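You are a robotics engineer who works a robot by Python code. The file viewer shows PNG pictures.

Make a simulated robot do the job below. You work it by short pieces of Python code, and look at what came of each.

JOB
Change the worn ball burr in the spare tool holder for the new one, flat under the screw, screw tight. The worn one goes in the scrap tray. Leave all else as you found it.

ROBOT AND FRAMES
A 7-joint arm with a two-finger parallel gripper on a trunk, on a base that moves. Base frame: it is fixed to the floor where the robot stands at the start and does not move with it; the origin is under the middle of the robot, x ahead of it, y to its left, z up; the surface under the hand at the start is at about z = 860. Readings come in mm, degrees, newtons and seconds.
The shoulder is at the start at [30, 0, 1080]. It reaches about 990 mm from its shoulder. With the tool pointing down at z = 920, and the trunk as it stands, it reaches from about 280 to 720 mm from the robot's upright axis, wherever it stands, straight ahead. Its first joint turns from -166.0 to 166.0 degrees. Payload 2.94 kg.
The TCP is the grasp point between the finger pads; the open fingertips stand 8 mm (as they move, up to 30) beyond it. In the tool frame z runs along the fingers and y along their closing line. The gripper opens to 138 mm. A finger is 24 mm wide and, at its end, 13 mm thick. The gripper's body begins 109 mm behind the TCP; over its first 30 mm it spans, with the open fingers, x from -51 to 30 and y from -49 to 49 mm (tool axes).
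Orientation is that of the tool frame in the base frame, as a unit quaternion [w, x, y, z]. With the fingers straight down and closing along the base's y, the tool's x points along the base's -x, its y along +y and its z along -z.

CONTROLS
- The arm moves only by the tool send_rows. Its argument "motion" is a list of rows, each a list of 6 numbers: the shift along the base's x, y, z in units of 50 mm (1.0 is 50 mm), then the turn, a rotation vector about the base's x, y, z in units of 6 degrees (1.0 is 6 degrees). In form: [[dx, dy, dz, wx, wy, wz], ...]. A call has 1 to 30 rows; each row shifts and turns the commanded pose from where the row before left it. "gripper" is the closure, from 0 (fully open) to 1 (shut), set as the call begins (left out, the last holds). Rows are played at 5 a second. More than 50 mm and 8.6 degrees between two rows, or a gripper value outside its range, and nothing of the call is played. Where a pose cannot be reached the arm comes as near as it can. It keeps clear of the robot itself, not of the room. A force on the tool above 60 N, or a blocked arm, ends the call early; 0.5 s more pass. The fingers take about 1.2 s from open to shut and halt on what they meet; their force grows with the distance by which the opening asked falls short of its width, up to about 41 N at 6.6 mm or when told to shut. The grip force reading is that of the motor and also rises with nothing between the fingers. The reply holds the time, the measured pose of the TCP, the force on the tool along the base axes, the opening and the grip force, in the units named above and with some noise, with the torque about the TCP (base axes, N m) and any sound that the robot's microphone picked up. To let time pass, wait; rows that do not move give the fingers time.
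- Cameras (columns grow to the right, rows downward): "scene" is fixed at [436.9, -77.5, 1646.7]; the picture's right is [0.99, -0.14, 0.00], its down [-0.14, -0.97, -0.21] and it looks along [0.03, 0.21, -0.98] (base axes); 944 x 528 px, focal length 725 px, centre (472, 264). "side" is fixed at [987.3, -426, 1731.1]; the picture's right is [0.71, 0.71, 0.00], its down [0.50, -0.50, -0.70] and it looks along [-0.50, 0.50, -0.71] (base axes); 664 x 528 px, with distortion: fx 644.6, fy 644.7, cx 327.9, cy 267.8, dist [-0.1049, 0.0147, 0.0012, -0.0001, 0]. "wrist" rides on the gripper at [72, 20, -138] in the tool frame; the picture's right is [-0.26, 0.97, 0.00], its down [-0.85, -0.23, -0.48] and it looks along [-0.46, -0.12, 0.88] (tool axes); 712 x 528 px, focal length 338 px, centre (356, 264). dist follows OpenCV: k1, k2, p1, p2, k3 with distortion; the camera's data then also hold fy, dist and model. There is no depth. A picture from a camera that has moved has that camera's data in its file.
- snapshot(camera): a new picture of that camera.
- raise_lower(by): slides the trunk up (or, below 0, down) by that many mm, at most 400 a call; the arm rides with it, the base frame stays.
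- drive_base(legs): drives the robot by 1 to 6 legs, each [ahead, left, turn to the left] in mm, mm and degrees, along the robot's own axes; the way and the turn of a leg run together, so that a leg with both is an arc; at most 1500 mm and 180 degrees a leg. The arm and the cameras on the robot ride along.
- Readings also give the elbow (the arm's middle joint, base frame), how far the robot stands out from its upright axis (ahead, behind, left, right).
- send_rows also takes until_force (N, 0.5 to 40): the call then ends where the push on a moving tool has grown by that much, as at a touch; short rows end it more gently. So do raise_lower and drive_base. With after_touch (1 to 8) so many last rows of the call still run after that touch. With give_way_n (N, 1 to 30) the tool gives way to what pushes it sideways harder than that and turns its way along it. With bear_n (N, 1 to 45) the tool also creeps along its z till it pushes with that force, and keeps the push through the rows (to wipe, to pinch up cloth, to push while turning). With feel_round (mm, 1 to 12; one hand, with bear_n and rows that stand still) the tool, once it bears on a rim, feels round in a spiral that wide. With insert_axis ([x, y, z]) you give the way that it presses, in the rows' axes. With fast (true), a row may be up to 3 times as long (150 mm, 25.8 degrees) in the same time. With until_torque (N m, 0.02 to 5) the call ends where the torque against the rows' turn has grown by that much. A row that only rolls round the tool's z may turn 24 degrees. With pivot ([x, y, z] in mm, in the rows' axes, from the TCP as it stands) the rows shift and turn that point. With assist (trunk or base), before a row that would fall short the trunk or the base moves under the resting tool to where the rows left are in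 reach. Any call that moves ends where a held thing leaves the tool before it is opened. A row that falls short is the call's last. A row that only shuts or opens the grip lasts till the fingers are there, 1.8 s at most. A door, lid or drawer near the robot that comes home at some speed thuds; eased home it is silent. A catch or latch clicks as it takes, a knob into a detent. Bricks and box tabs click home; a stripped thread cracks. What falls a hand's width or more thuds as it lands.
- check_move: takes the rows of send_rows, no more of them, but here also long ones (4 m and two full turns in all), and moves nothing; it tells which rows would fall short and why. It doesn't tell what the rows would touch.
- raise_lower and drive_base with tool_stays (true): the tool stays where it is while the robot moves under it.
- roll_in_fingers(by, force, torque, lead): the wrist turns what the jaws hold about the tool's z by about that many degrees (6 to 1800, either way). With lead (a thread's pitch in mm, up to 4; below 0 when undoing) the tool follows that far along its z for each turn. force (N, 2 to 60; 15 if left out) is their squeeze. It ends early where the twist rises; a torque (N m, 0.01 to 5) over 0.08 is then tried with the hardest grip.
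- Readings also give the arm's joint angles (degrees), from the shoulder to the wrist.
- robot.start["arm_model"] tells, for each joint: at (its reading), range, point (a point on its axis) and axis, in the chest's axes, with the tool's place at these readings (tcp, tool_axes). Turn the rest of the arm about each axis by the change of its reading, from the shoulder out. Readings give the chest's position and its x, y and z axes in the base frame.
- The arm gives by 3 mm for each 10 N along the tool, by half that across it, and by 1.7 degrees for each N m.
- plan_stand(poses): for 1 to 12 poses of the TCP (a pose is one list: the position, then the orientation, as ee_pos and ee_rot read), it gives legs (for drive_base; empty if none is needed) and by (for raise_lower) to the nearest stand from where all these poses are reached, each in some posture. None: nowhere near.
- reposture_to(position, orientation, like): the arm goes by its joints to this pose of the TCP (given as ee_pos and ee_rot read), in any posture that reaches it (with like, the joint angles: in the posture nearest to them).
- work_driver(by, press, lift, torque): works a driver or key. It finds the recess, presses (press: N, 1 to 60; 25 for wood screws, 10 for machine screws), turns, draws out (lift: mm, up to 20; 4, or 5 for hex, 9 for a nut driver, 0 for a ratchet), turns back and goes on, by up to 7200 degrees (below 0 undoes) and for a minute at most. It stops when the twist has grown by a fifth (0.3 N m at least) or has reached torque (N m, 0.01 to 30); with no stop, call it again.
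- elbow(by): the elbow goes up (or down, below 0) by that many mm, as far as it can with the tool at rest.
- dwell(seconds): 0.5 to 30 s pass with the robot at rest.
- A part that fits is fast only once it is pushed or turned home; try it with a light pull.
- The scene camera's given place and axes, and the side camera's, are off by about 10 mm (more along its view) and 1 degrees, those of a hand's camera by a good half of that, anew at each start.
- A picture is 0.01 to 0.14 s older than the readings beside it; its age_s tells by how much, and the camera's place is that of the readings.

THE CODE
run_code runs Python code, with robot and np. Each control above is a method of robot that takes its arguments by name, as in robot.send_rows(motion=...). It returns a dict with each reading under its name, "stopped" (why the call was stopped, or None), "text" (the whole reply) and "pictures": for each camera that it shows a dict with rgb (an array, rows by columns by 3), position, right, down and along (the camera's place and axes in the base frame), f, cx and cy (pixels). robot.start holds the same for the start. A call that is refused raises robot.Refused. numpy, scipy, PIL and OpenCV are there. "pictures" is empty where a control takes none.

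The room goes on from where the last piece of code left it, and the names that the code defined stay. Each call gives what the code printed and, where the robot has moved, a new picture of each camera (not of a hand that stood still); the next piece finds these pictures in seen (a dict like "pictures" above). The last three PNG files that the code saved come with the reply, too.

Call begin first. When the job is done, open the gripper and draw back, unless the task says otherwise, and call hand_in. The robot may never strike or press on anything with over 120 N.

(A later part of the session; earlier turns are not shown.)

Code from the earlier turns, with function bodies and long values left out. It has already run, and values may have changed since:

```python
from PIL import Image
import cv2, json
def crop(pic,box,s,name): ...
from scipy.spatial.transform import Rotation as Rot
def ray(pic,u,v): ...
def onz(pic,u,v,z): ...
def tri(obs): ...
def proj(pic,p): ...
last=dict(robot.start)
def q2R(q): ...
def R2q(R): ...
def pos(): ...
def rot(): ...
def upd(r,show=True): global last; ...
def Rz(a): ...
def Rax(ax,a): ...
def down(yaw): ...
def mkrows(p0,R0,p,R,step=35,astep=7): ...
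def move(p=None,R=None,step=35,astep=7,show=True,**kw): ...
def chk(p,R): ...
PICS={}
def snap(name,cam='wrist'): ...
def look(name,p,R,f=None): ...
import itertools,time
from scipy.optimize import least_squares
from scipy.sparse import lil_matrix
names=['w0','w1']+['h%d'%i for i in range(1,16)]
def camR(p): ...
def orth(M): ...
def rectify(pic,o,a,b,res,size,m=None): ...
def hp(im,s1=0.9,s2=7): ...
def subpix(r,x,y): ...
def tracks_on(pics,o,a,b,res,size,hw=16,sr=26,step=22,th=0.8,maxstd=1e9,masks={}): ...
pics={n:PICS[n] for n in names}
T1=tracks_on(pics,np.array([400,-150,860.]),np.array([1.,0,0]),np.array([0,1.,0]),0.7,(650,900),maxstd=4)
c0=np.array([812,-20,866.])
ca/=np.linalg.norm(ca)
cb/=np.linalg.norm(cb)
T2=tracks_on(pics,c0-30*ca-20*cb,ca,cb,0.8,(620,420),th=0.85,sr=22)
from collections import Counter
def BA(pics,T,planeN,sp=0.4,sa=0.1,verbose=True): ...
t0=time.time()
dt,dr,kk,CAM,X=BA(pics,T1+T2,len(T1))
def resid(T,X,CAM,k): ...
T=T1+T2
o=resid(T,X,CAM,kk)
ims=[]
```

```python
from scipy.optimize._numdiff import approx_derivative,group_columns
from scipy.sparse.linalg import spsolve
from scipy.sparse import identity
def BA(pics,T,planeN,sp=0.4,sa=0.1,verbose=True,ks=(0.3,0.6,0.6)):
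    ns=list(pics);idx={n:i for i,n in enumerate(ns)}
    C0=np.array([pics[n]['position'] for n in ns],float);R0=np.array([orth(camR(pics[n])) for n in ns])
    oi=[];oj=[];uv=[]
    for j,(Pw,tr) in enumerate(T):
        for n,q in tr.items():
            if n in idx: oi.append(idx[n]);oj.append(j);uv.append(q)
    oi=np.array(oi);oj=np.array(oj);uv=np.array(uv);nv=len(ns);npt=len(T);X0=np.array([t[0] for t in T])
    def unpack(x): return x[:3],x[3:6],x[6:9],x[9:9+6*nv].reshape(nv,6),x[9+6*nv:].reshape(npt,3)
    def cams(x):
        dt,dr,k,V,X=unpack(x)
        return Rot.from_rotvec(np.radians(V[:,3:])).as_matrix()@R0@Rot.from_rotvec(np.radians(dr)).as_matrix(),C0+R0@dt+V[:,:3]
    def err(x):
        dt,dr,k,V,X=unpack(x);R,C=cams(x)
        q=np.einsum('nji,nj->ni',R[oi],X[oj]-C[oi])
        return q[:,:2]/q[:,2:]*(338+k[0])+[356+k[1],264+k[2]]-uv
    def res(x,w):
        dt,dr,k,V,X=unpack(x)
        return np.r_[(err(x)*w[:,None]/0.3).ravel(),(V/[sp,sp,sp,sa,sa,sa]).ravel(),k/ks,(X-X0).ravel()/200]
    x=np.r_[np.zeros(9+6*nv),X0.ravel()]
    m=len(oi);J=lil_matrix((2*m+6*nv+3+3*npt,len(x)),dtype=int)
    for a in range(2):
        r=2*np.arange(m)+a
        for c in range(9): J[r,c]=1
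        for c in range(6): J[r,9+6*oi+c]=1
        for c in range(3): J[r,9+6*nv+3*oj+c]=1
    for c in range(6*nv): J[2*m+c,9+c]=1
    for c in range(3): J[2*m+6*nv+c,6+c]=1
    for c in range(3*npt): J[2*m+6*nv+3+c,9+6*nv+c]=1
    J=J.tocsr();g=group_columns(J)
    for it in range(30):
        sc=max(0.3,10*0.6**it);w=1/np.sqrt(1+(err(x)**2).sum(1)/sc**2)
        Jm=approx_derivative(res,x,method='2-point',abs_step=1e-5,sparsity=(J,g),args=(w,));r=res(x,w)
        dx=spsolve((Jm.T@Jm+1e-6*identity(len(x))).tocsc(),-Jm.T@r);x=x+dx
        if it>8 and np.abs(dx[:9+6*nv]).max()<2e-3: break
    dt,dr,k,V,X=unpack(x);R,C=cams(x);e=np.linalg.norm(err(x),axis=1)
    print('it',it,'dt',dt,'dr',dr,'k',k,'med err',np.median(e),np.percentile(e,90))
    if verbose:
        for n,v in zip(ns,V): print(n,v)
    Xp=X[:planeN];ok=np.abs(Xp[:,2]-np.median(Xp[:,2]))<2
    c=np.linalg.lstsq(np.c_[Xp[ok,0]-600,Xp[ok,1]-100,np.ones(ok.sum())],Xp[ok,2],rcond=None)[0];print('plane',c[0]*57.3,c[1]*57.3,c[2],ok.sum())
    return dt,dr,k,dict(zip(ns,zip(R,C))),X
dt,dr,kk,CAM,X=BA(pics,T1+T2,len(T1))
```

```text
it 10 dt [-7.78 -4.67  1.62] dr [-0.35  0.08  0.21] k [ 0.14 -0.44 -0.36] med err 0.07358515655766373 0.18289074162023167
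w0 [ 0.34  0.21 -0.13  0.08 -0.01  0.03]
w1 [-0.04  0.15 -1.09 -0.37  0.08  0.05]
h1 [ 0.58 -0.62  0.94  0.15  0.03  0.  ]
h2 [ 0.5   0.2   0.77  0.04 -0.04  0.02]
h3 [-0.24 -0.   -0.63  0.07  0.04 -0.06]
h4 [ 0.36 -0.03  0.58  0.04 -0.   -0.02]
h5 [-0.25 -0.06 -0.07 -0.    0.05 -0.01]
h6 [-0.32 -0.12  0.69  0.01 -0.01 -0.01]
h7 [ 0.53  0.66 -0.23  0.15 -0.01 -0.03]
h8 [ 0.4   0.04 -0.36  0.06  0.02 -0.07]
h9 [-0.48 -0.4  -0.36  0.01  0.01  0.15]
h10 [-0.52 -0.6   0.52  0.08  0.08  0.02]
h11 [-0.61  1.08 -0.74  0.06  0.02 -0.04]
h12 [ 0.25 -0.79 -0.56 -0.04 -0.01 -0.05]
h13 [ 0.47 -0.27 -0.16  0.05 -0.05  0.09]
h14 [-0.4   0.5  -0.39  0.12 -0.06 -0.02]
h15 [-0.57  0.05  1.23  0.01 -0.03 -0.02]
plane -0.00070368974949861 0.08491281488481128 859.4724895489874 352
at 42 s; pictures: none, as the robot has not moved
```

```python
DT=dt.copy();DR=Rot.from_rotvec(np.radians(dr)).as_matrix();KK=kk.copy()
def setcam(pic,R,C):
    q=dict(pic);q['position']=C;q['right'],q['down'],q['along']=R.T;q['f']=338+KK[0];q['cx']=356+KK[1];q['cy']=264+KK[2];return q
def cal(pic):
    R0=orth(camR(pic));return setcam(pic,R0@DR,np.array(pic['position'])+R0@DT)
V={n:setcam(PICS[n],*CAM[n]) for n in names}
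def snap(name,cam='wrist'):
    r=robot.snapshot(camera=cam); pic=dict(r['pictures'][cam]); pic['tcp']=pos(); pic['R']=rot()
    PICS[name]=pic
    V[name]=cal(pic) if cam=='wrist' else pic
    return V[name]
def ortho(pic,c,a,b,half,res):
    n=int(2*half[0]/res),int(2*half[1]/res)
    yy,xx=np.mgrid[:n[1],:n[0]]
    Pw=np.array(c,float)+((xx+.5)*res-half[0])[...,None]*np.array(a)+((yy+.5)*res-half[1])[...,None]*np.array(b)
    uv=proj(pic,Pw.reshape(-1,3)).astype(np.float32)
    return cv2.remap(pic['rgb'],uv[0].reshape(n[1],n[0]),uv[1].reshape(n[1],n[0]),cv2.INTER_CUBIC)
def grid(im,half,res,step=5,col=(0,255,255)):
    im=im.copy();ov=im.copy()
    for k in np.arange(-np.floor(half[0]/step),np.floor(half[0]/step)+1):
        x=int(round((k*step+half[0])/res-.5));cv2.line(ov,(x,0),(x,im.shape[0]),(255,0,0) if k==0 else col,1)
    for k in np.arange(-np.floor(half[1]/step),np.floor(half[1]/step)+1):
        y=int(round((k*step+half[1])/res-.5));cv2.line(ov,(0,y),(im.shape[1],y),(255,0,0) if k==0 else col,1)
    return cv2.addWeighted(im,0.65,ov,0.35,0)
def gam(im,g=0.55): return (255*(im/255.)**g).astype(np.uint8)
def sheet(ims,cols,f):
    while len(ims)%cols: ims=ims+[np.zeros_like(ims[0])]
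    Image.fromarray(np.vstack([np.hstack(ims[i:i+cols]) for i in range(0,len(ims),cols)])).save(f)
EX=np.array([1.,0,0]);EY=np.array([0,1.,0]);EZ=np.array([0,0,1.])
scr,e=tri([(V['h1'],382.5,266.5),(V['h2'],346.5,265),(V['h6'],376,176.5),(V['h12'],354,216.5),(V['h15'],215,71.5),(V['h10'],408.5,272)]);print(scr,e)
ims=[grid(gam(ortho(V[n],scr,EX,-EY,(12,12),0.08)),(12,12),0.08) for n in ['h1','h2','h3','h4','h5','h6','h7','h8','h11','h12','h13','h15']]
sheet(ims,4,'a.png')
```

```text
[584.45  45.99 945.47] [0.1, 0.3, 0.5, 0.2, 0.3, 0.3]
at 42 s; pictures: a.png
```

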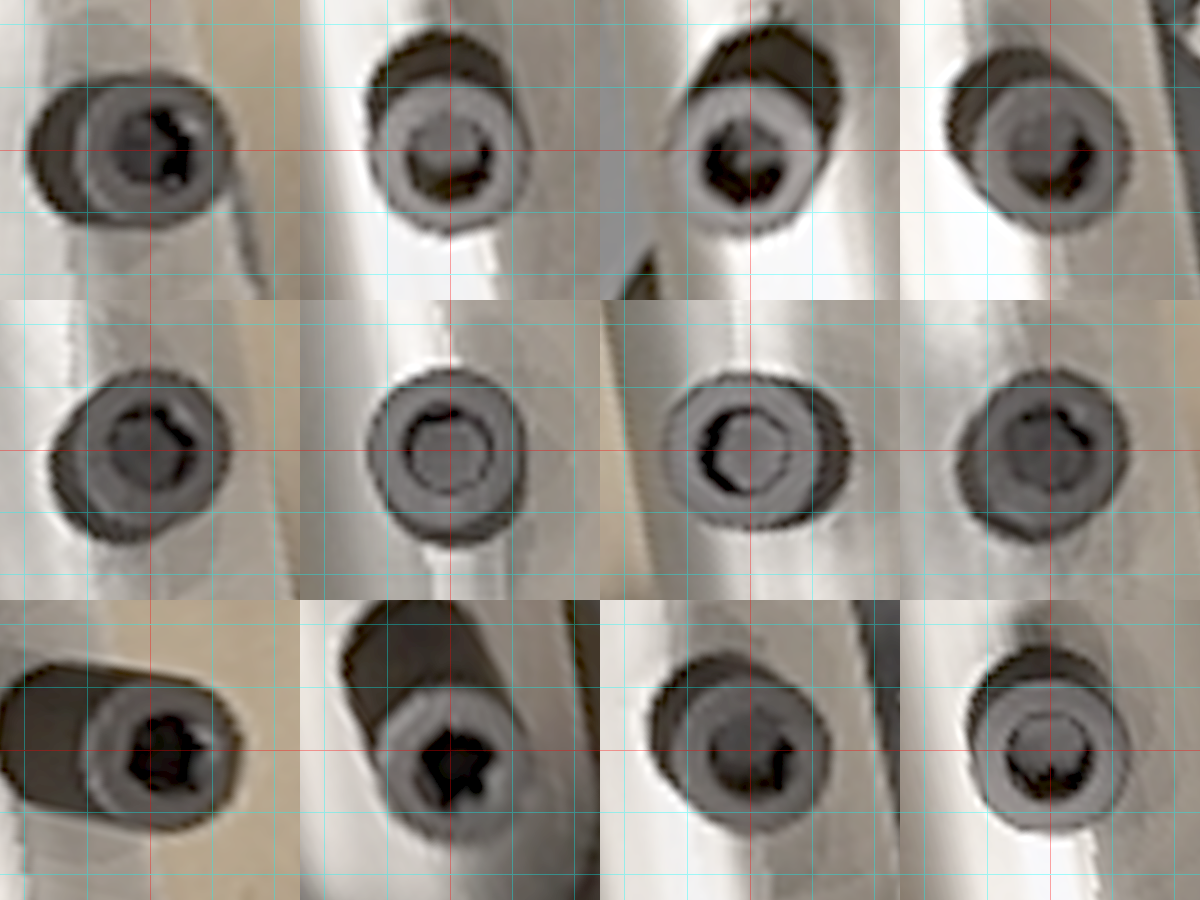

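```python
scr=np.array([584.3,45.9,946.2])
vs=['h1','h2','h3','h4','h5','h6','h7','h8','h11','h12','h13','h14','h15']
st=np.array([ortho(V[n],scr,EX,-EY,(10,10),0.04) for n in vs]).astype(float)
a=grid(gam(st.mean(0).astype(np.uint8)),(10,10),0.04);b=grid(gam(st.min(0).astype(np.uint8)),(10,10),0.04)
sheet([a,b],2,'a.png')
def fit_sphere(views,c0,r0,dark=True,chan=None,skip=None):
    c=np.array(c0,float);r=r0
    for it in range(3):
        D=[]
        for v in views:
            o=v['position'];d=c-o;L=np.linalg.norm(d);d/=L
            a=np.cross(d,EZ+0.01*EX);a/=np.linalg.norm(a);b=np.cross(d,a)
            g=v['rgb'].astype(np.float32);g=g.mean(2) if chan is None else chan(g)
            for th in np.radians(np.arange(0,360,10)):
                u=a*np.cos(th)+b*np.sin(th);rs=np.arange(r-3,r+3,0.1)
                pts=c+rs[:,None]*u;uv=proj(v,pts).astype(np.float32)
                if uv.min()<2 or uv[0].max()>709 or uv[1].max()>525: continue
                s=cv2.remap(g,uv[0][None],uv[1][None],cv2.INTER_CUBIC)[0];ds=np.convolve(np.gradient(s),np.ones(5)/5,'same')
                i=np.argmax(ds)
                if ds[i]>1.0 and 3<i<len(rs)-4: w=pts[i]-o;D.append(np.r_[o,w/np.linalg.norm(w)])
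        D=np.array(D)
        f=lambda x:np.linalg.norm(np.cross(x[:3]-D[:,:3],D[:,3:]),axis=1)-x[3]
        s=least_squares(f,np.r_[c,r],loss='cauchy',f_scale=0.2);c=s.x[:3];r=s.x[3]
    return c,r,np.median(np.abs(s.fun)),len(D)
b0,e=tri([(V['h1'],471,226),(V['h2'],352.5,156.5),(V['h6'],389.5,255.5),(V['h15'],335,78.5)]);print(b0,e)
wb=fit_sphere([V[n] for n in vs],b0,16);print('worn',wb)
b1,e=tri([(V['h1'],575,380),(V['h2'],641,72),(V['h10'],548,311),(V['h15'],400,295)]);print(b1,e)
nb=fit_sphere([V[n] for n in ['h1','h2','h10','h15','h9','h13','h11','h4','h3']],b1,16,chan=lambda g:300*g[...,2]/(g.sum(2)+1));print('new',nb)
hole,e=tri([(V['h1'],462,350),(V['h2'],537.5,188.5),(V['h6'],216.5,253),(V['h15'],310,255),(V['h12'],573,200)]);print('hole',hole,e)
```

```text
[570.09 117.26 918.69] [0.4, 0.5, 0.3, 0.3]
worn (array([570.44, 116.79, 918.13]), np.float64(17.711214522609318), np.float64(0.05811550955307965), 447)
[706.88 204.95 955.22] [0.2, 0.3, 0.1, 0.4]
new (array([706.  , 204.07, 955.35]), np.float64(17.16612397426486), np.float64(0.1828458090413676), 287)
hole [721.17 125.79 895.46] [0.2, 0.3, 0.2, 0.1, 0.4]
at 42 s; pictures: a.png
```

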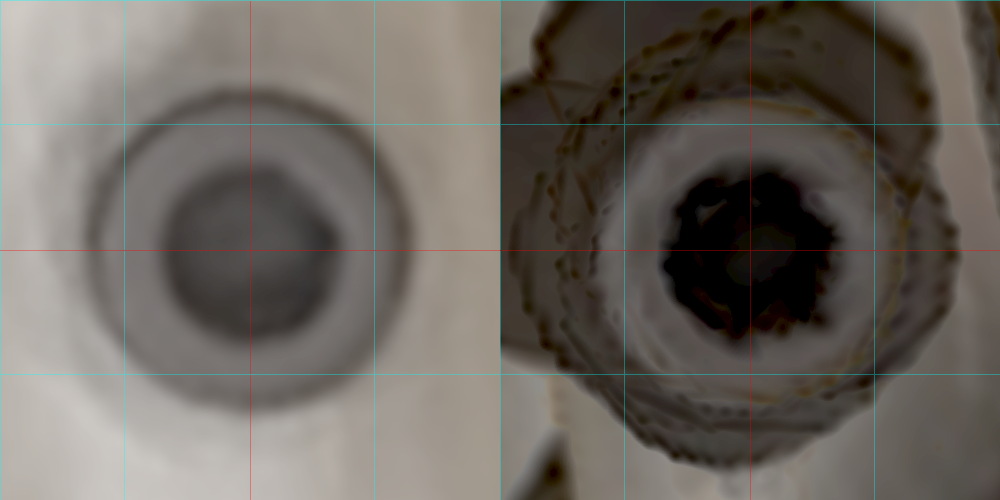

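```python
th=np.radians(11.06);e1=np.array([np.cos(th),np.sin(th),0]);e2=np.array([-e1[1],e1[0],0])
ax0=np.array([scr[0],scr[1],918.1]);WB=wb[0];NB=nb[0]
ims=[grid(ortho(V[n],ax0+30*e2,e2,e1,(70,30),0.15),(70,30),0.15,10) for n in ['h6','h15']]
ims+=[grid(ortho(V['h10'],ax0+30*e2,e2,-EZ,(70,30),0.15),(70,30),0.15,10)]
sheet(ims,1,'a.png')
ims=[grid(ortho(V[n],hole+40*e2,e2,e1,(75,35),0.15),(75,35),0.15,10) for n in ['h15','h3']]
sheet(ims,1,'b.png')
ims=[]
for n in ['h1','h2','h3','h10','h11','h15']:
    d=NB-V[n]['position'];d[2]=0;d/=np.linalg.norm(d)
    ims.append(ortho(V[n],NB-30*EZ,np.cross(d,EZ),-EZ,(22,55),0.18))
sheet(ims,6,'c.png')
```

```text
at 42 s; pictures: a.png, b.png, c.png
```

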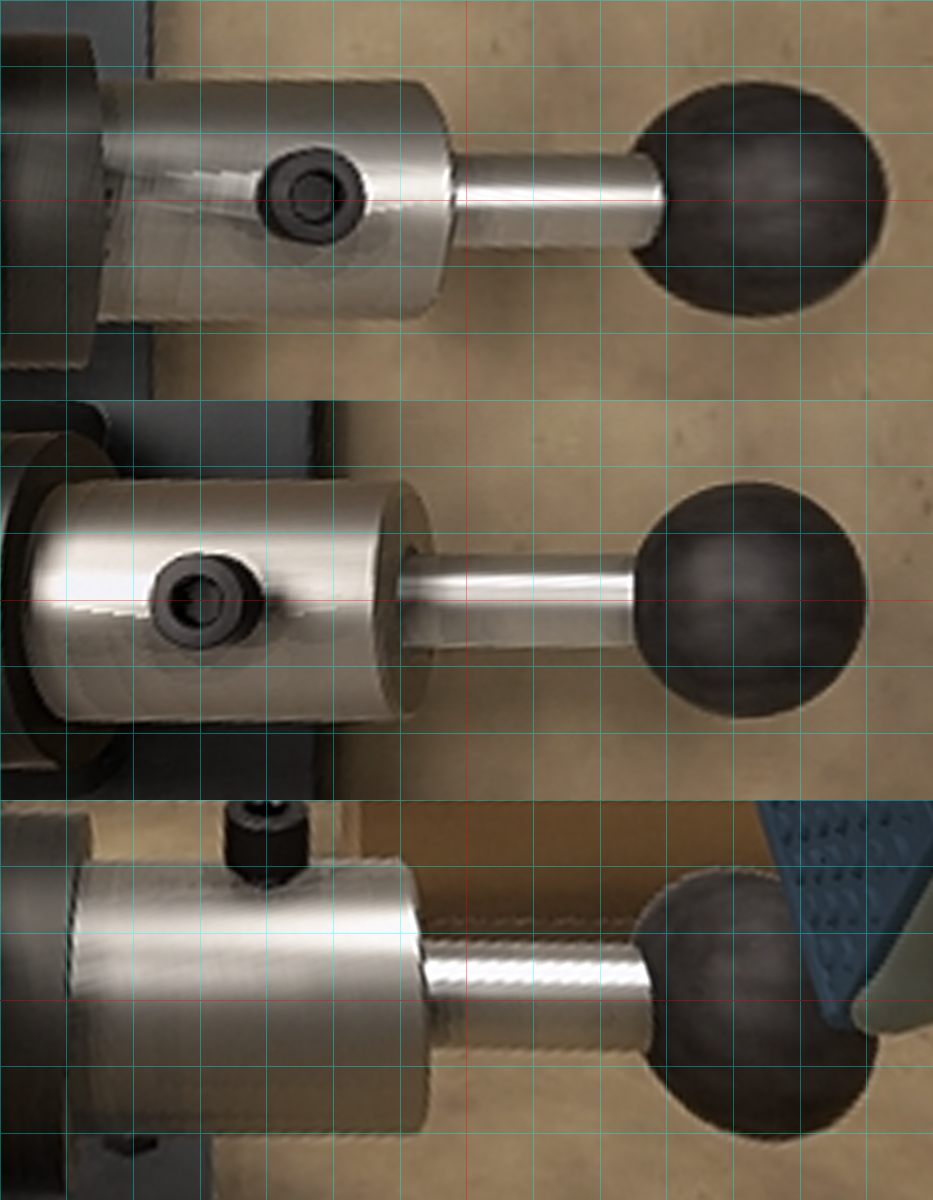

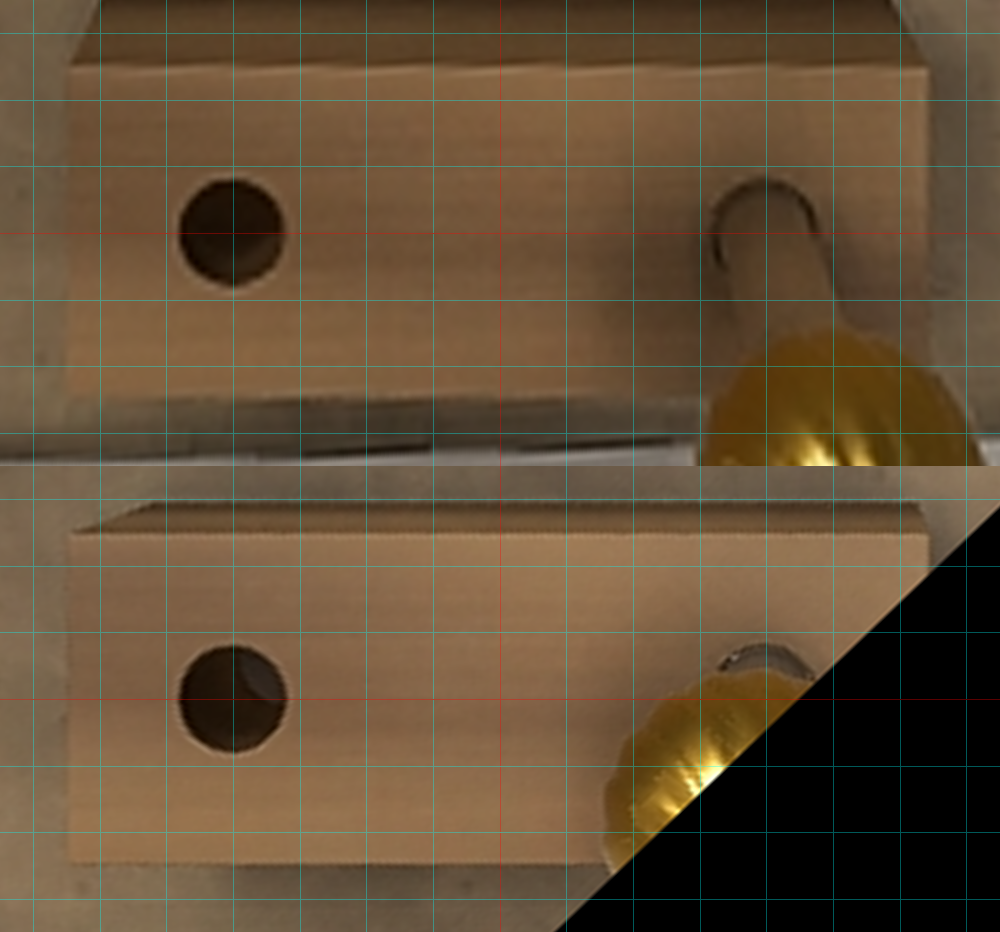

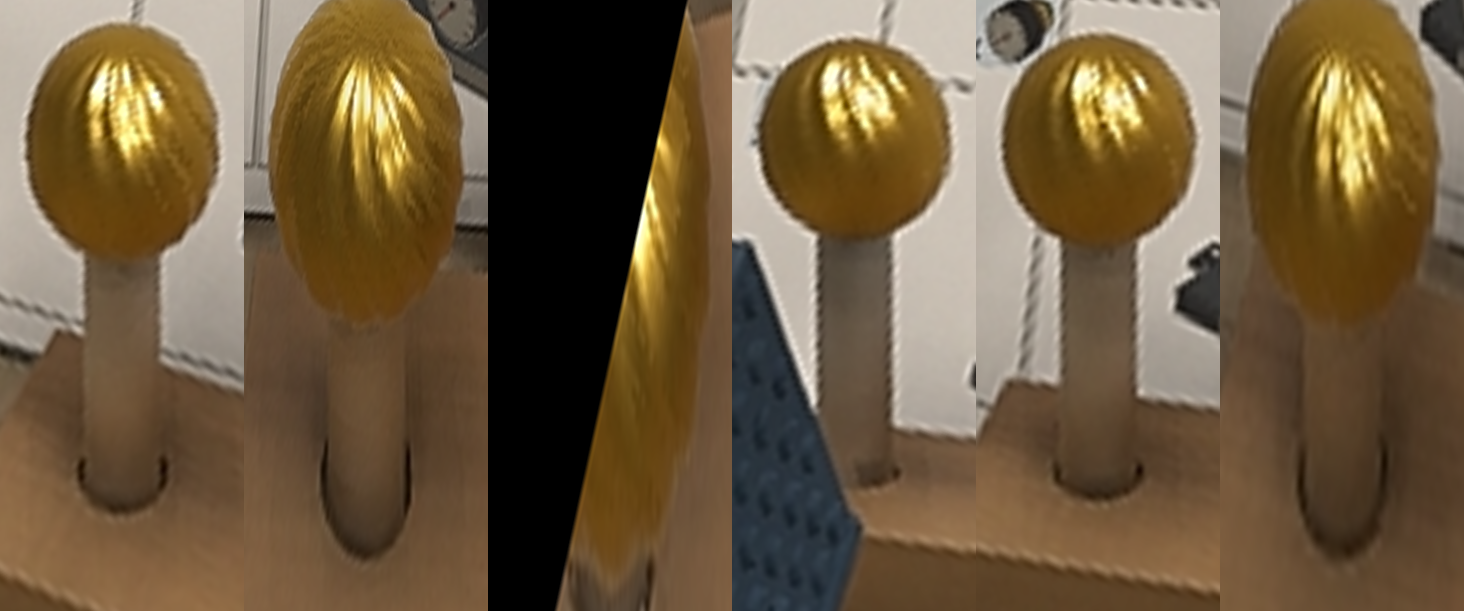

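```python
Z=[[0,0,0,0,0,0]]
def grip(g,n=1,show=True): return upd(robot.send_rows(motion=Z*n,gripper=float(g)),show)
def rest(s=0.5,show=True): return upd(robot.dwell(seconds=s),show)
move([630,190,1000],down(11))
ims=[]
for g in [0.5,0.7,0.8,0.9,1.0]:
    grip(g,3); v=snap('g%d'%(g*100)); v['open']=last['opening']; ims.append(v['rgb'][100:440,200:560])
sheet([cv2.resize(i,None,fx=1.4,fy=1.4,interpolation=cv2.INTER_CUBIC) for i in ims],3,'a.png')
move([630,190,905],down(11))
rest()
r=move([630,190,865],down(11),step=2,until_force=3)
print(r['text'])
rest()
move([630,190,910],down(11))
```

```text
t 43.5 pos [629.7, 190.0, 1000.7] q [0.0, -0.094, 0.996, 0.001] F [-0.5, 0.3, 0.4] T [0.02, -0.03, 0.02] open 137.9 gf 0.1  
t 44.8 pos [629.7, 190.3, 1000.5] q [0.0, -0.094, 0.996, 0.001] F [-0.5, 0.3, -0.3] T [-0.02, 0.0, 0.01] open 69.3 gf 0.3  
t 46.0 pos [629.7, 190.3, 1000.5] q [0.0, -0.094, 0.996, 0.001] F [0.1, 0.0, -0.4] T [-0.01, 0.02, -0.01] open 41.2 gf 0.4  
t 47.0 pos [629.7, 190.3, 1000.5] q [0.0, -0.094, 0.996, 0.001] F [1.0, -0.2, 0.4] T [-0.01, 0.01, -0.02] open 27.2 gf 0.0  
t 48.0 pos [629.7, 190.3, 1000.5] q [0.0, -0.094, 0.996, 0.001] F [0.9, -0.3, 0.6] T [-0.03, -0.02, -0.01] open 13.4 gf 0.0  
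t 49.0 pos [628.6, 190.1, 1001.9] q [0.0, -0.094, 0.996, 0.001] F [-1.1, -0.9, 0.3] T [0.0, 0.02, 0.0] open 0.1 gf 32.5  
t 50.1 pos [627.7, 191.6, 903.1] q [-0.001, -0.098, 0.995, -0.003] F [0.2, 0.2, 0.4] T [0.02, -0.03, 0.0] open 0.1 gf 31.9  
t 50.6 pos [627.7, 191.5, 903.2] q [-0.001, -0.098, 0.995, -0.003] F [-0.1, -0.1, 0.3] T [0.0, -0.03, 0.01] open 0.1 gf 32.8  
t 53.3 pos [633.0, 190.3, 886.7] q [0.001, -0.097, 0.995, 0.001] F [-0.2, -1.3, 1.2] T [0.0, 0.02, 0.0] open 0.1 gf 32.8 STOP stopped in row 11: the force on the tool changed by as much as was asked; the commanded pose now lies on the row's line, as far along as the tool got
time: 53.3
ee_pos: [633.0, 190.3, 886.7]
ee_rot: [0.001, -0.097, 0.995, 0.001]
wrist_force: [-0.2, -1.3, 1.2]
ft_torque: [0.0, 0.02, 0.0]
opening: 0.1
gripper_force: 32.8
joint angles: [-18.4, 51.0, -1.9, 64.9, 1.6, 64.1, 5.2]
elbow: [316.0, 92.7, 1281.8]
joints allow a turn about the tool's z of: [190.0, -200.0]
trunk travel left (down, up): [-300.0, 153.0]
robot x, y, heading: [1.4, 0.5, -0.2]
stands out: [685.0, 283.0, 283.0, 283.0]
chest position: [-0.0, -0.5, 1079.6]
chest axes: [[1.0, 0.0, 0.0], [0.0, 1.0, 0.0], [0.0, 0.0, 1.0]]
stopped in row 11: the force on the tool changed by as much as was asked; the commanded pose now lies on the row's line, as far along as the tool got
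t 53.8 pos [632.9, 190.4, 886.7] q [0.001, -0.097, 0.995, 0.001] F [-0.1, 0.7, 1.1] T [-0.01, 0.01, 0.0] open 0.1 gf 32.3  
t 54.4 pos [629.5, 189.5, 909.4] q [-0.001, -0.094, 0.996, 0.0] F [-1.2, 0.1, 0.8] T [0.0, 0.01, -0.02] open 0.1 gf 32.4
at 54 s; pictures: scene, wrist, side, a.png
```

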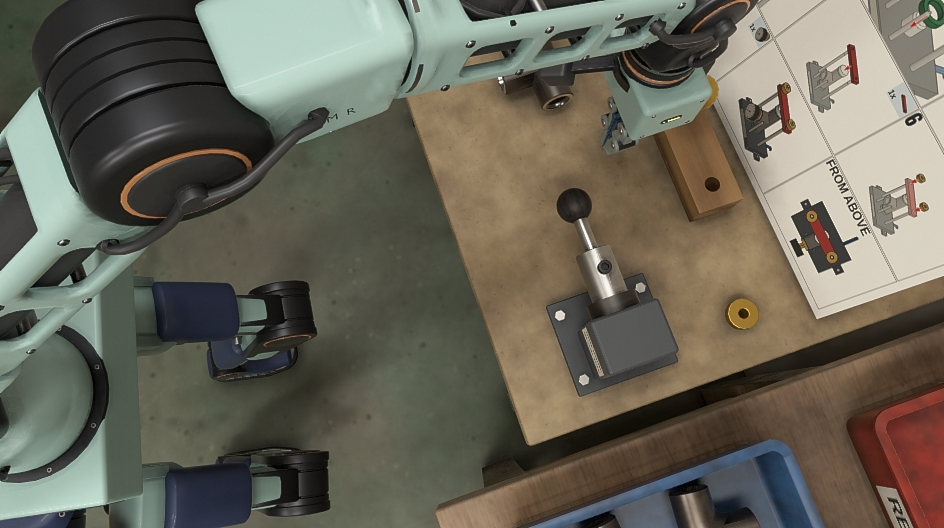

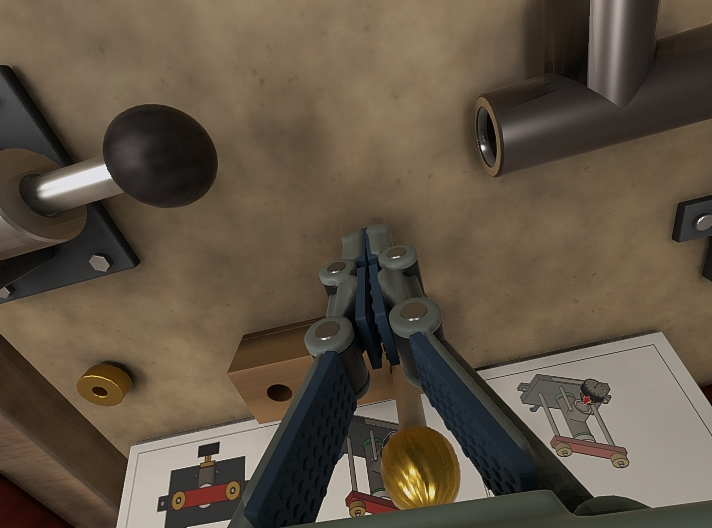

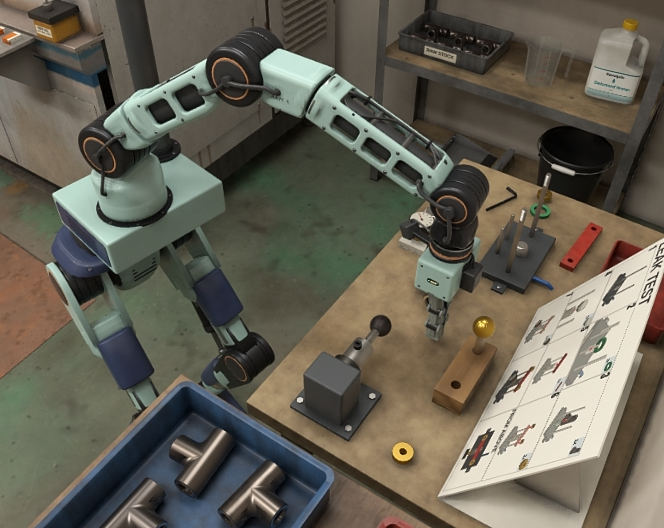

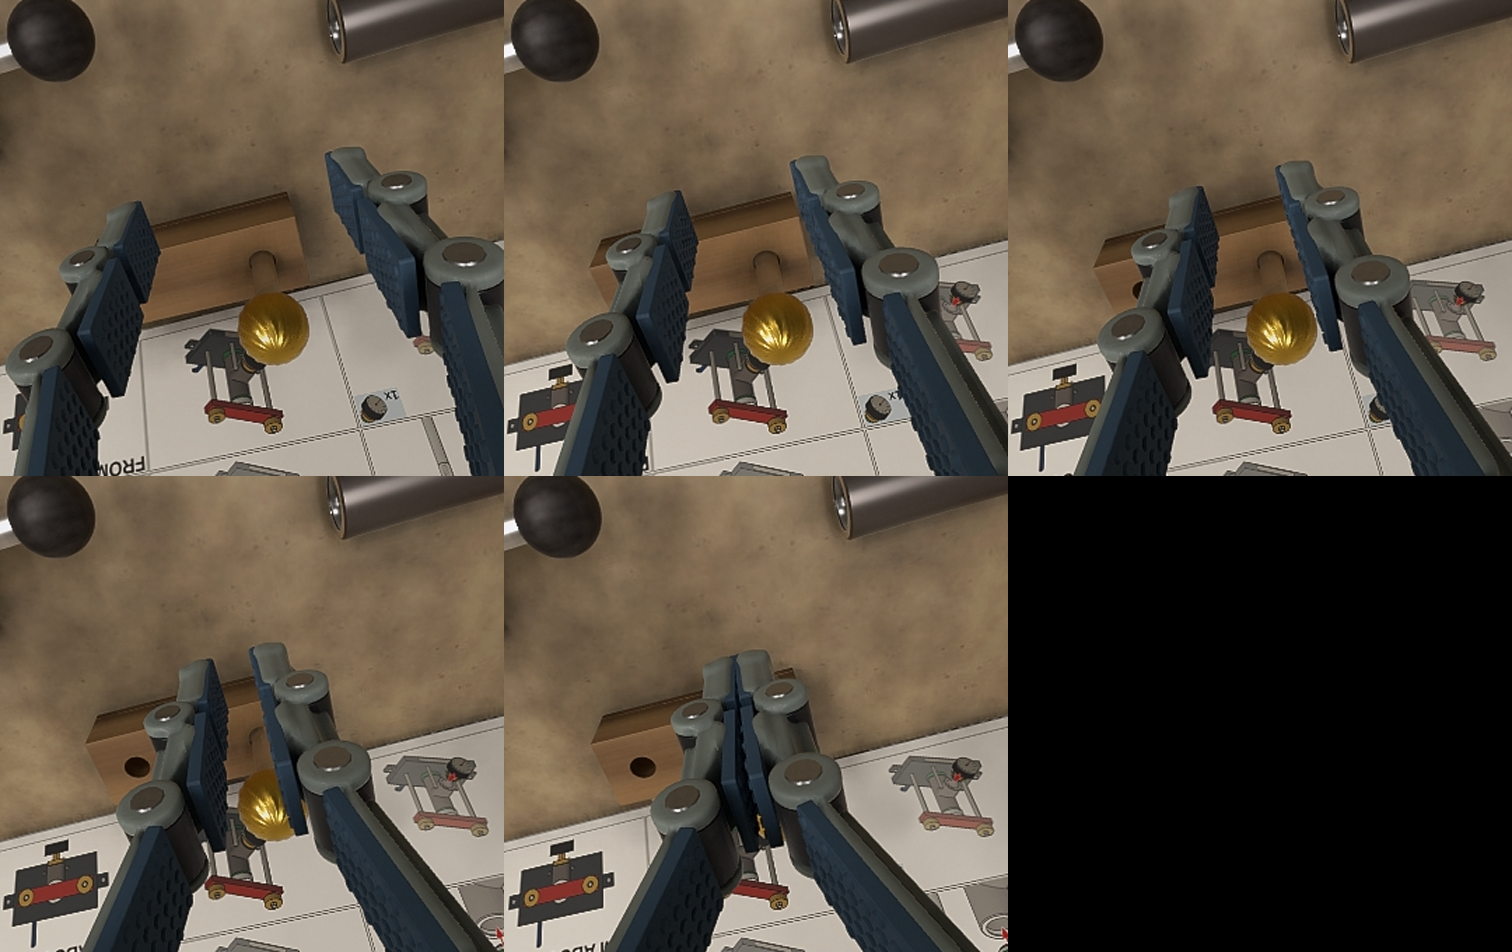

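```python
move([600,190,1060],down(11))
# wrist camera in the tool frame
Cs=[];Rs=[]
for n in names:
    p=PICS[n];c=cal(p);Cs.append(p['R'].T@(c['position']-p['tcp']));Rs.append(p['R'].T@camR(c))
print(np.mean(Cs,0),np.std(Cs,0))
CT=np.mean(Cs,0);RT=orth(np.mean(Rs,0));print(RT)
def intool(pic): return setcam(pic,RT,CT)
def onplane(pic,u,v,p0,n):
    o,d=ray(pic,u,v);n=np.array(n,float);return o+d*((np.array(p0)-o)@n)/(d@n)
t=intool(PICS['h1'])
for u,v in [(519.5,206),(521,253),(561,288),(562,233),(572,247),(572,296),(643,365),(657,298)]: print(u,v,onplane(t,u,v,[0,69,0],EY))
for u,v in [(229,279),(248,315),(223,361),(195,325),(195,333),(219,370),(181,450),(143,405)]: print(u,v,onplane(t,u,v,[0,-69,0],EY))
W1=V['w1']
kE=onz(W1,441,233.5,862.5);kB=onz(W1,505,250.5,862.5);kS=onz(W1,517,231,862.5);print(kE,kB,kS)
for n,(u,v) in dict(a=(339,410),b=(457,402),c=(455,452),d=(348,459)).items(): print(n,onz(W1,u,v,905))
print(onz(W1,577,116,859.5),onz(V['h1'],188,140,859.5))
```

```text
t 55.9 pos [600.8, 190.3, 1061.8] q [-0.001, -0.094, 0.996, 0.0] F [1.0, -0.2, -0.2] T [0.04, -0.02, -0.01] open 0.1 gf 32.6  
[  78.04   12.55 -134.01] [0.85 1.   0.81]
[[-0.26 -0.85 -0.46]
 [ 0.96 -0.23 -0.13]
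 [-0.   -0.48  0.88]]
519.5 206 [11.75 69.    7.45]
521 253 [-12.45  69.     8.03]
561 288 [ -9.22  69.   -27.12]
562 233 [ 14.04  69.   -27.  ]
572 247 [ 11.64  69.   -33.25]
572 296 [ -7.85  69.   -34.38]
643 365 [ -7.16  69.   -68.  ]
657 298 [ 15.59  69.   -68.44]
229 279 [ 11.75 -69.     6.49]
248 315 [-10.71 -69.     6.36]
223 361 [ -8.32 -69.   -28.32]
195 325 [ 13.87 -69.   -30.92]
195 333 [ 11.85 -69.   -33.29]
219 370 [ -8.42 -69.   -33.26]
181 450 [ -8.07 -69.   -67.5 ]
143 405 [ 13.96 -69.   -67.38]
[489.93 548.99 862.5 ] [507.26 638.08 862.5 ] [478.7 645.3 862.5]
a [785.02 435.84 905.  ]
b [751.37 617.63 905.  ]
c [877.17 642.49 905.  ]
d [912.83 458.85 905.  ]
[340.95 670.52 859.5 ] [ 494.   -108.76  859.5 ]
at 56 s; pictures: scene, wrist, side
```

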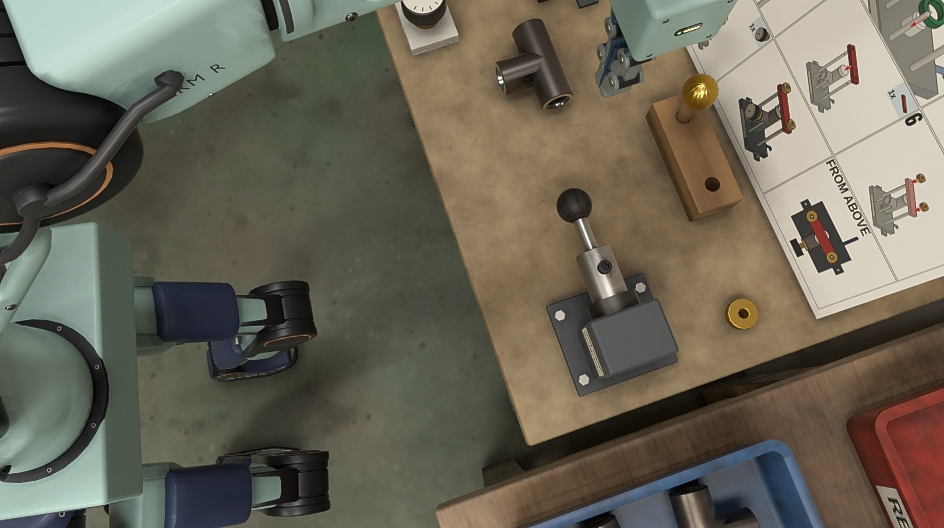

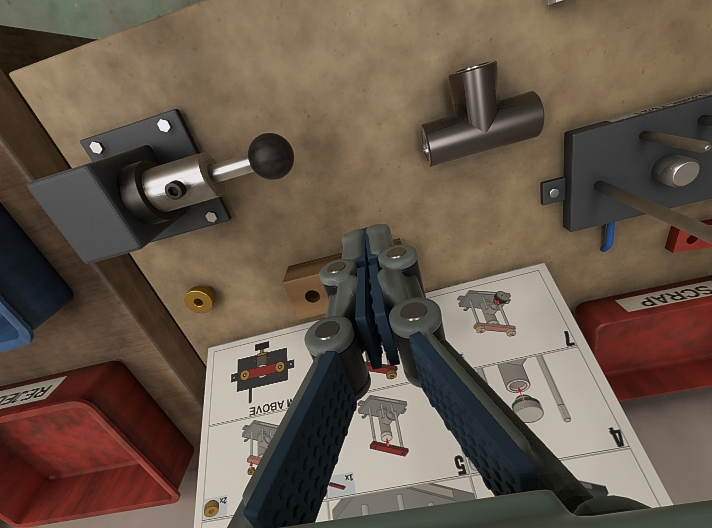

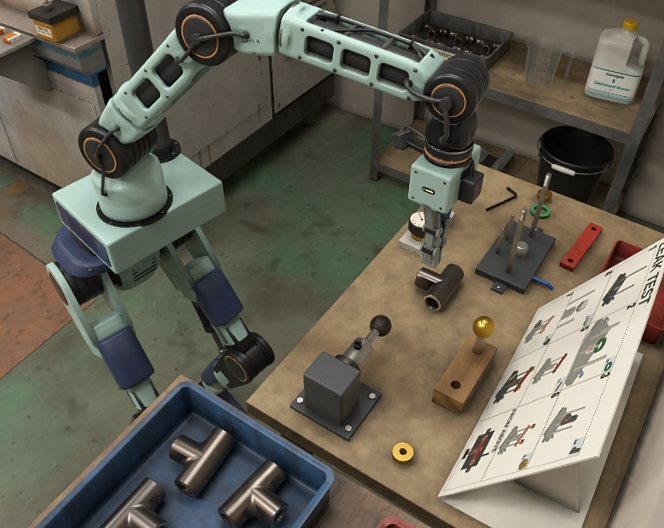

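```python
def tcp_from(v):
    R=orth(camR(v))@RT.T;return v['position']-R@CT,R
for n in names:
    p,R=tcp_from(V[n]);p2,R2=tcp_from(cal(PICS[n]))
    print(n,'BA',p,'ee-BA',PICS[n]['tcp']-p,'cam-BA',p2-p,'rot ee',np.degrees(Rot.from_matrix(PICS[n]['R']@R.T).as_rotvec()))
for n in ['g50','g70','g80','g90','g100']:
    a=cv2.cvtColor(PICS[n]['rgb'],cv2.COLOR_RGB2GRAY)[:190].astype(np.float32);b=cv2.cvtColor(PICS['g50']['rgb'],cv2.COLOR_RGB2GRAY)[:190].astype(np.float32)
    print(n,PICS[n]['tcp'],tcp_from(V[n])[0],cv2.phaseCorrelate(a,b)[0])
```

```text
w0 BA [ 410.85  136.87 1127.48] ee-BA [-0.95  0.73 -0.68] cam-BA [-0.38 -0.45  0.13] rot ee [-0.17  0.05 -0.01]
w1 BA [ 401.73  440.65 1129.12] ee-BA [-0.13  0.25  0.98] cam-BA [0.25 0.66 1.29] rot ee [ 0.3  -0.04 -0.06]
h1 BA [ 540.26   38.56 1029.06] ee-BA [0.04 0.34 0.74] cam-BA [-0.52  0.26 -0.9 ] rot ee [0.11 0.14 0.04]
h2 BA [ 588.79   91.01 1028.82] ee-BA [-0.29  0.29 -0.22] cam-BA [-0.62 -0.29 -0.74] rot ee [-0.1   0.01  0.02]
h3 BA [ 601.2   129.99 1039.89] ee-BA [-0.6   0.91  0.11] cam-BA [ 0.39 -0.2   0.69] rot ee [-0.05  0.03 -0.02]
h4 BA [ 569.75   78.97 1028.78] ee-BA [-1.95  0.23 -0.68] cam-BA [-0.35 -0.05 -0.55] rot ee [-0.08 -0.02  0.04]
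h5 BA [ 570.86   51.04 1031.36] ee-BA [-0.06  0.46  0.24] cam-BA [0.35 0.08 0.12] rot ee [-0.05  0.06 -0.03]
h6 BA [ 589.98   68.13 1029.85] ee-BA [-0.08  0.67 -0.65] cam-BA [ 0.28  0.09 -0.7 ] rot ee [-0.2   0.12  0.03]
h7 BA [ 600.39   88.73 1039.87] ee-BA [0.41 2.17 0.63] cam-BA [-0.57 -1.05  0.1 ] rot ee [-0.05  0.02 -0.11]
h8 BA [ 559.42   68.34 1060.19] ee-BA [0.48 0.86 0.41] cam-BA [-0.44 -0.15  0.29] rot ee [ 0.02 -0.03  0.14]
h9 BA [ 500.38   19.78 1038.77] ee-BA [0.52 0.02 0.03] cam-BA [0.51 0.15 0.37] rot ee [-0.11 -0.09 -0.22]
h10 BA [517.64  14.08 974.26] ee-BA [-0.04  0.62 -1.36] cam-BA [ 0.63  0.46 -0.33] rot ee [-0.19 -0.04 -0.08]
h11 BA [ 562.38   89.66 1010.77] ee-BA [ 0.12 -0.26 -0.57] cam-BA [ 0.62 -1.07  0.76] rot ee [-0.02 -0.13  0.18]
h12 BA [ 577.97  102.58 1021.64] ee-BA [ 0.53 -0.08  0.26] cam-BA [-0.15  0.9   0.48] rot ee [ 0.01 -0.13  0.07]
h13 BA [ 589.64  108.24 1030.67] ee-BA [-0.44  0.46  0.83] cam-BA [-0.59  0.02  0.09] rot ee [-0.13  0.1  -0.06]
h14 BA [ 590.31   89.69 1027.8 ] ee-BA [-0.11  1.41  0.2 ] cam-BA [ 0.26 -0.7   0.11] rot ee [-0.06  0.07  0.08]
h15 BA [ 640.06  158.41 1049.97] ee-BA [-0.16  0.69  0.23] cam-BA [ 0.48 -0.04 -1.28] rot ee [-0.08 -0.03 -0.03]
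g50 [ 629.7  190.3 1000.5] [ 629.89  191.82 1001.53] (0.0, 0.0)
g70 [ 629.7  190.3 1000.5] [ 629.89  191.82 1001.53] (-0.012282405552241471, -0.024237298265305185)
g80 [ 629.7  190.3 1000.5] [ 629.89  191.92 1001.53] (0.0027686016449024464, -0.026000674556300396)
g90 [ 629.7  190.3 1000.5] [ 629.89  191.82 1001.53] (-0.014991580432820228, -0.0060801437758044585)
g100 [ 628.6  190.1 1001.9] [ 629.32  190.29 1001.73] (-1.4728553595162452, -0.11306174339260622)
at 56 s; pictures: none, as the robot has not moved
```

```python
move([400,100,1130],down(20),gripper=0.0)
ka=(kE-kB);ka[2]=0;ka/=np.linalg.norm(ka);print(ka,np.degrees(np.arctan2(ka[1],ka[0])))
def frame(z,x):
    z=np.array(z,float);z/=np.linalg.norm(z);x=np.array(x,float);x-=z*(x@z);x/=np.linalg.norm(x);return np.c_[x,np.cross(z,x),z]
def hd(a): return np.array([np.cos(np.radians(a)),np.sin(np.radians(a)),0])
def cs(a): return np.cos(np.radians(a)),np.sin(np.radians(a))
Rk=frame(-EZ*cs(20)[0]+ka*cs(20)[1],ka)
r=upd(robot.drive_base(legs=[[0,140,0],[60,140,0]]));print(r['text'])
```

```text
t 57.8 pos [401.8, 99.0, 1128.8] q [0.004, -0.177, 0.984, -0.002] F [0.4, -0.1, 0.6] T [0.01, 0.03, 0.04] open 138.1 gf 0.1  
[-0.19 -0.98  0.  ] -101.0098258215791
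t 61.2 pos [464.2, 367.4, 1127.9] q [0.001, -0.173, 0.985, -0.001] F [0.5, -0.6, -0.4] T [0.01, -0.01, 0.0] open 138.1 gf 0.1  
time: 61.2
ee_pos: [464.2, 367.4, 1127.9]
ee_rot: [0.001, -0.173, 0.985, -0.001]
wrist_force: [0.5, -0.6, -0.4]
ft_torque: [0.01, -0.01, 0.0]
opening: 138.1
gripper_force: 0.1
joint angles: [-16.2, 0.1, -1.2, 102.0, -0.2, 77.8, -5.4]
elbow: [126.8, 284.4, 1439.2]
trunk travel left (down, up): [-300.0, 153.0]
robot x, y, heading: [64.3, 274.7, -0.6]
stands out: [455.0, 283.0, 283.0, 283.0]
chest position: [61.2, 273.0, 1081.0]
chest axes: [[1.0, -0.0092, 0.0002], [0.0092, 1.0, 0.0001], [-0.0002, 0.0, 1.0]]
at 61 s; pictures: scene, wrist, side
```

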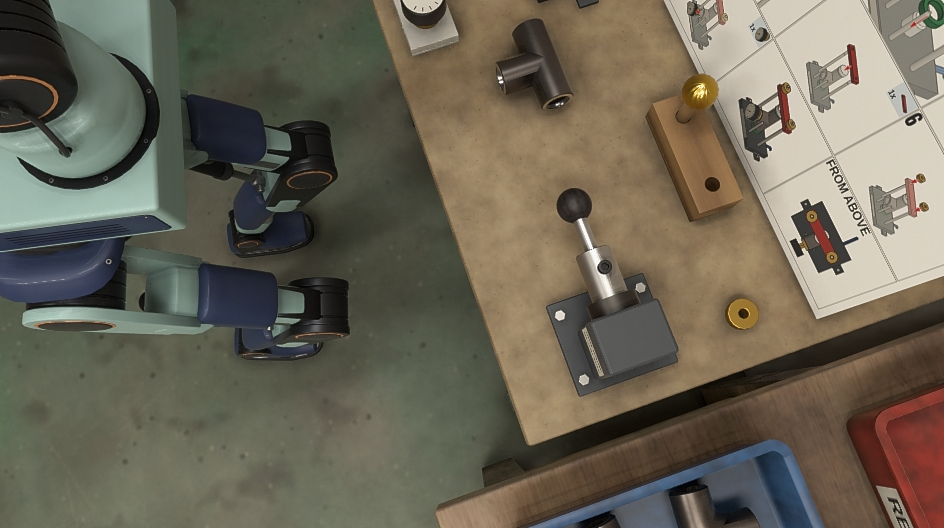

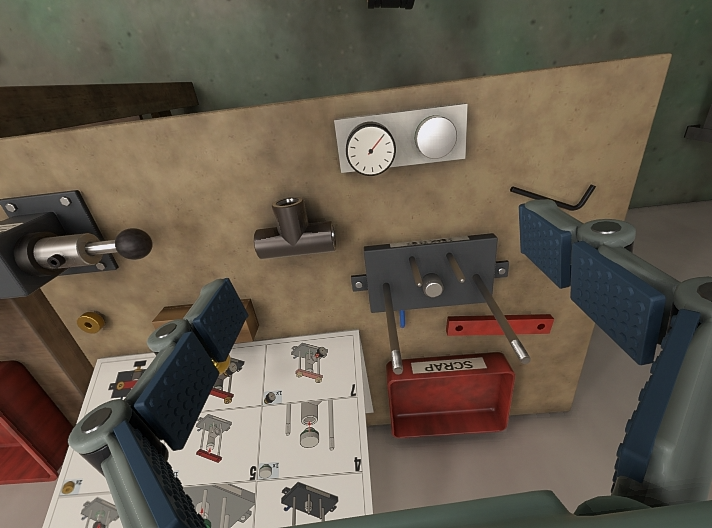

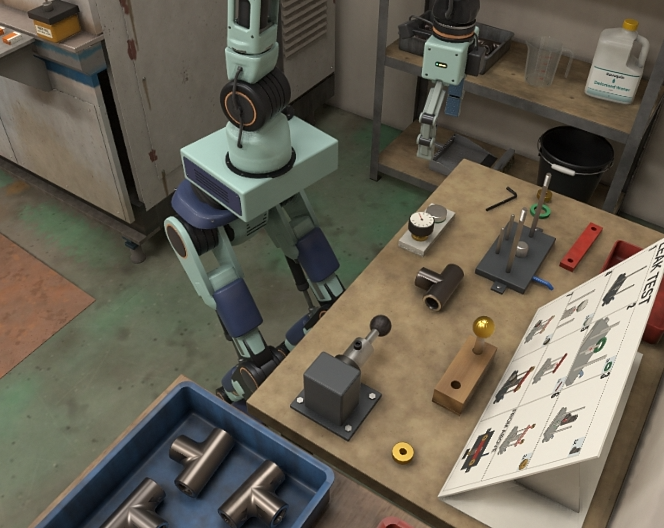

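```python
import warnings;warnings.filterwarnings('ignore')
MO=np.array([330,-130,859.47+(-230)*0.00148]);MA=EX;MB=np.array([0,1,0.00148]);MRES=0.6;MS=(850,1450)
def rect2(v,m,o=MO,a=MA,b=MB,res=MRES,size=MS):
    return rectify(v,o,a,b,res,size,m)
def benchmask(v):
    r=cv2.GaussianBlur(v['rgb'],(0,0),1).astype(np.float32);s=r.sum(2)+1
    m=(r[...,0]/s>0.36)&(r[...,0]/s<0.44)&(r[...,2]/s>0.20)&(r[...,2]/s<0.29)&(s>170)
    return cv2.erode(m.astype(np.uint8)*255,np.ones((5,5),np.uint8))
def mhp(im,mm):
    f=im.astype(np.float32);w=(mm>0).astype(np.float32)
    return (cv2.GaussianBlur(f*w,(0,0),1.0)/(cv2.GaussianBlur(w,(0,0),1.0)+1e-4)-cv2.GaussianBlur(f*w,(0,0),7)/(cv2.GaussianBlur(w,(0,0),7)+1e-4))*w
def build(ns):
    st=[]
    for n in ns:
        im,mm,H=rect2(V[n],benchmask(V[n]));h=mhp(im,mm);h[mm==0]=np.nan;st.append(h)
    M=np.nanmedian(np.array(st),0);return np.nan_to_num(M).astype(np.float32),~np.isnan(M)
MOS,MOK=build(names)
def locate(v,verbose=True,sr=14,hw=20):
    v0=v
    for it in range(2):
        im,mm,H=rect2(v,benchmask(v));h=mhp(im,mm);Pw=[];uv=[]
        for y in range(hw+sr,MS[1]-hw-sr,24):
            for x in range(hw+sr,MS[0]-hw-sr,24):
                if mm[y-hw:y+hw+1,x-hw:x+hw+1].min()==0 or not MOK[y-hw:y+hw+1,x-hw:x+hw+1].all(): continue
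                r=cv2.matchTemplate(MOS[y-hw-sr:y+hw+sr+1,x-hw-sr:x+hw+sr+1],h[y-hw:y+hw+1,x-hw:x+hw+1],cv2.TM_CCOEFF_NORMED)
                _,mx,_,(px,py)=cv2.minMaxLoc(r)
                if mx<0.75 or not(0<px<2*sr and 0<py<2*sr): continue
                px,py=subpix(r,px,py);q=H@[x,y,1];uv.append(q[:2]/q[2]);Pw.append(MO+MRES*(MA*(x+px-sr)+MB*(y+py-sr)))
        if len(Pw)<12: print('locate: few',len(Pw));return v0
        Pw=np.array(Pw);uv=np.array(uv);R0=orth(camR(v0));C0=v0['position']
        def f(x):
            w=setcam(v0,Rot.from_rotvec(np.radians(x[3:])).as_matrix()@R0,C0+x[:3]);return np.r_[((proj(w,Pw).T-uv)/0.3).ravel(),x[:3]/2,x[3:]/0.3]
        s=least_squares(f,np.zeros(6),loss='soft_l1');x=s.x
        v=setcam(v0,Rot.from_rotvec(np.radians(x[3:])).as_matrix()@R0,C0+x[:3])
    p,R=tcp_from(v)
    if verbose: print('locate n',len(Pw),'shift',x,'err',round(float(np.median(np.abs(s.fun[:-6]))*0.3),2),'tcp',p,'ee-tcp',v0['tcp']-p)
    v['tcp_v']=p;v['R_v']=R
    return v
def see(name,f=None,loc=True):
    v=snap(name)
    if loc: v=V[name]=locate(v)
    if f: crop(v,(0,0,712,528),2,f)
    return v
t0=time.time();see('s0');print(time.time()-t0)
move([470,590,1080],down(50));rest();see('k1')
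move([480,600,1000],down(79));rest();see('k2','a.png')
Image.fromarray(np.clip(MOS*12+128,0,255).astype(np.uint8)).rotate(90,expand=True).save('b.png')
```

```text
locate n 470 shift [ 1.18 -0.82  0.66  0.17  0.04 -0.05] err 0.04 tcp [ 464.99  367.18 1128.55] ee-tcp [-0.79  0.22 -0.65]
5.933026552200317
t 63.2 pos [471.3, 591.3, 1077.0] q [0.001, -0.422, 0.906, 0.002] F [-0.4, 0.3, 0.7] T [-0.01, 0.01, -0.01] open 138.1 gf 0.0  
t 63.7 pos [471.2, 591.2, 1077.1] q [0.0, -0.422, 0.907, 0.001] F [0.2, 0.1, -0.2] T [-0.04, 0.01, 0.04] open 138.1 gf 0.0  
locate n 241 shift [-1.59 -1.93  1.03 -0.03 -0.06 -0.01] err 0.07 tcp [ 470.41  589.61 1079.4 ] ee-tcp [ 0.79  1.59 -2.3 ]
t 65.3 pos [480.2, 599.8, 1001.4] q [0.0, -0.638, 0.77, -0.002] F [0.8, -0.6, 0.1] T [0.03, -0.01, 0.05] open 138.1 gf 0.0  
t 65.8 pos [480.2, 599.8, 1001.5] q [0.0, -0.638, 0.77, -0.002] F [-0.1, 0.6, 0.5] T [-0.04, -0.01, -0.04] open 138.1 gf 0.0  
locate n 123 shift [-0.67 -2.53  1.02  0.1   0.04  0.03] err 0.1 tcp [ 478.79  599.68 1003.05] ee-tcp [ 1.41  0.12 -1.55]
at 66 s; pictures: scene, wrist, side, a.png, b.png
```

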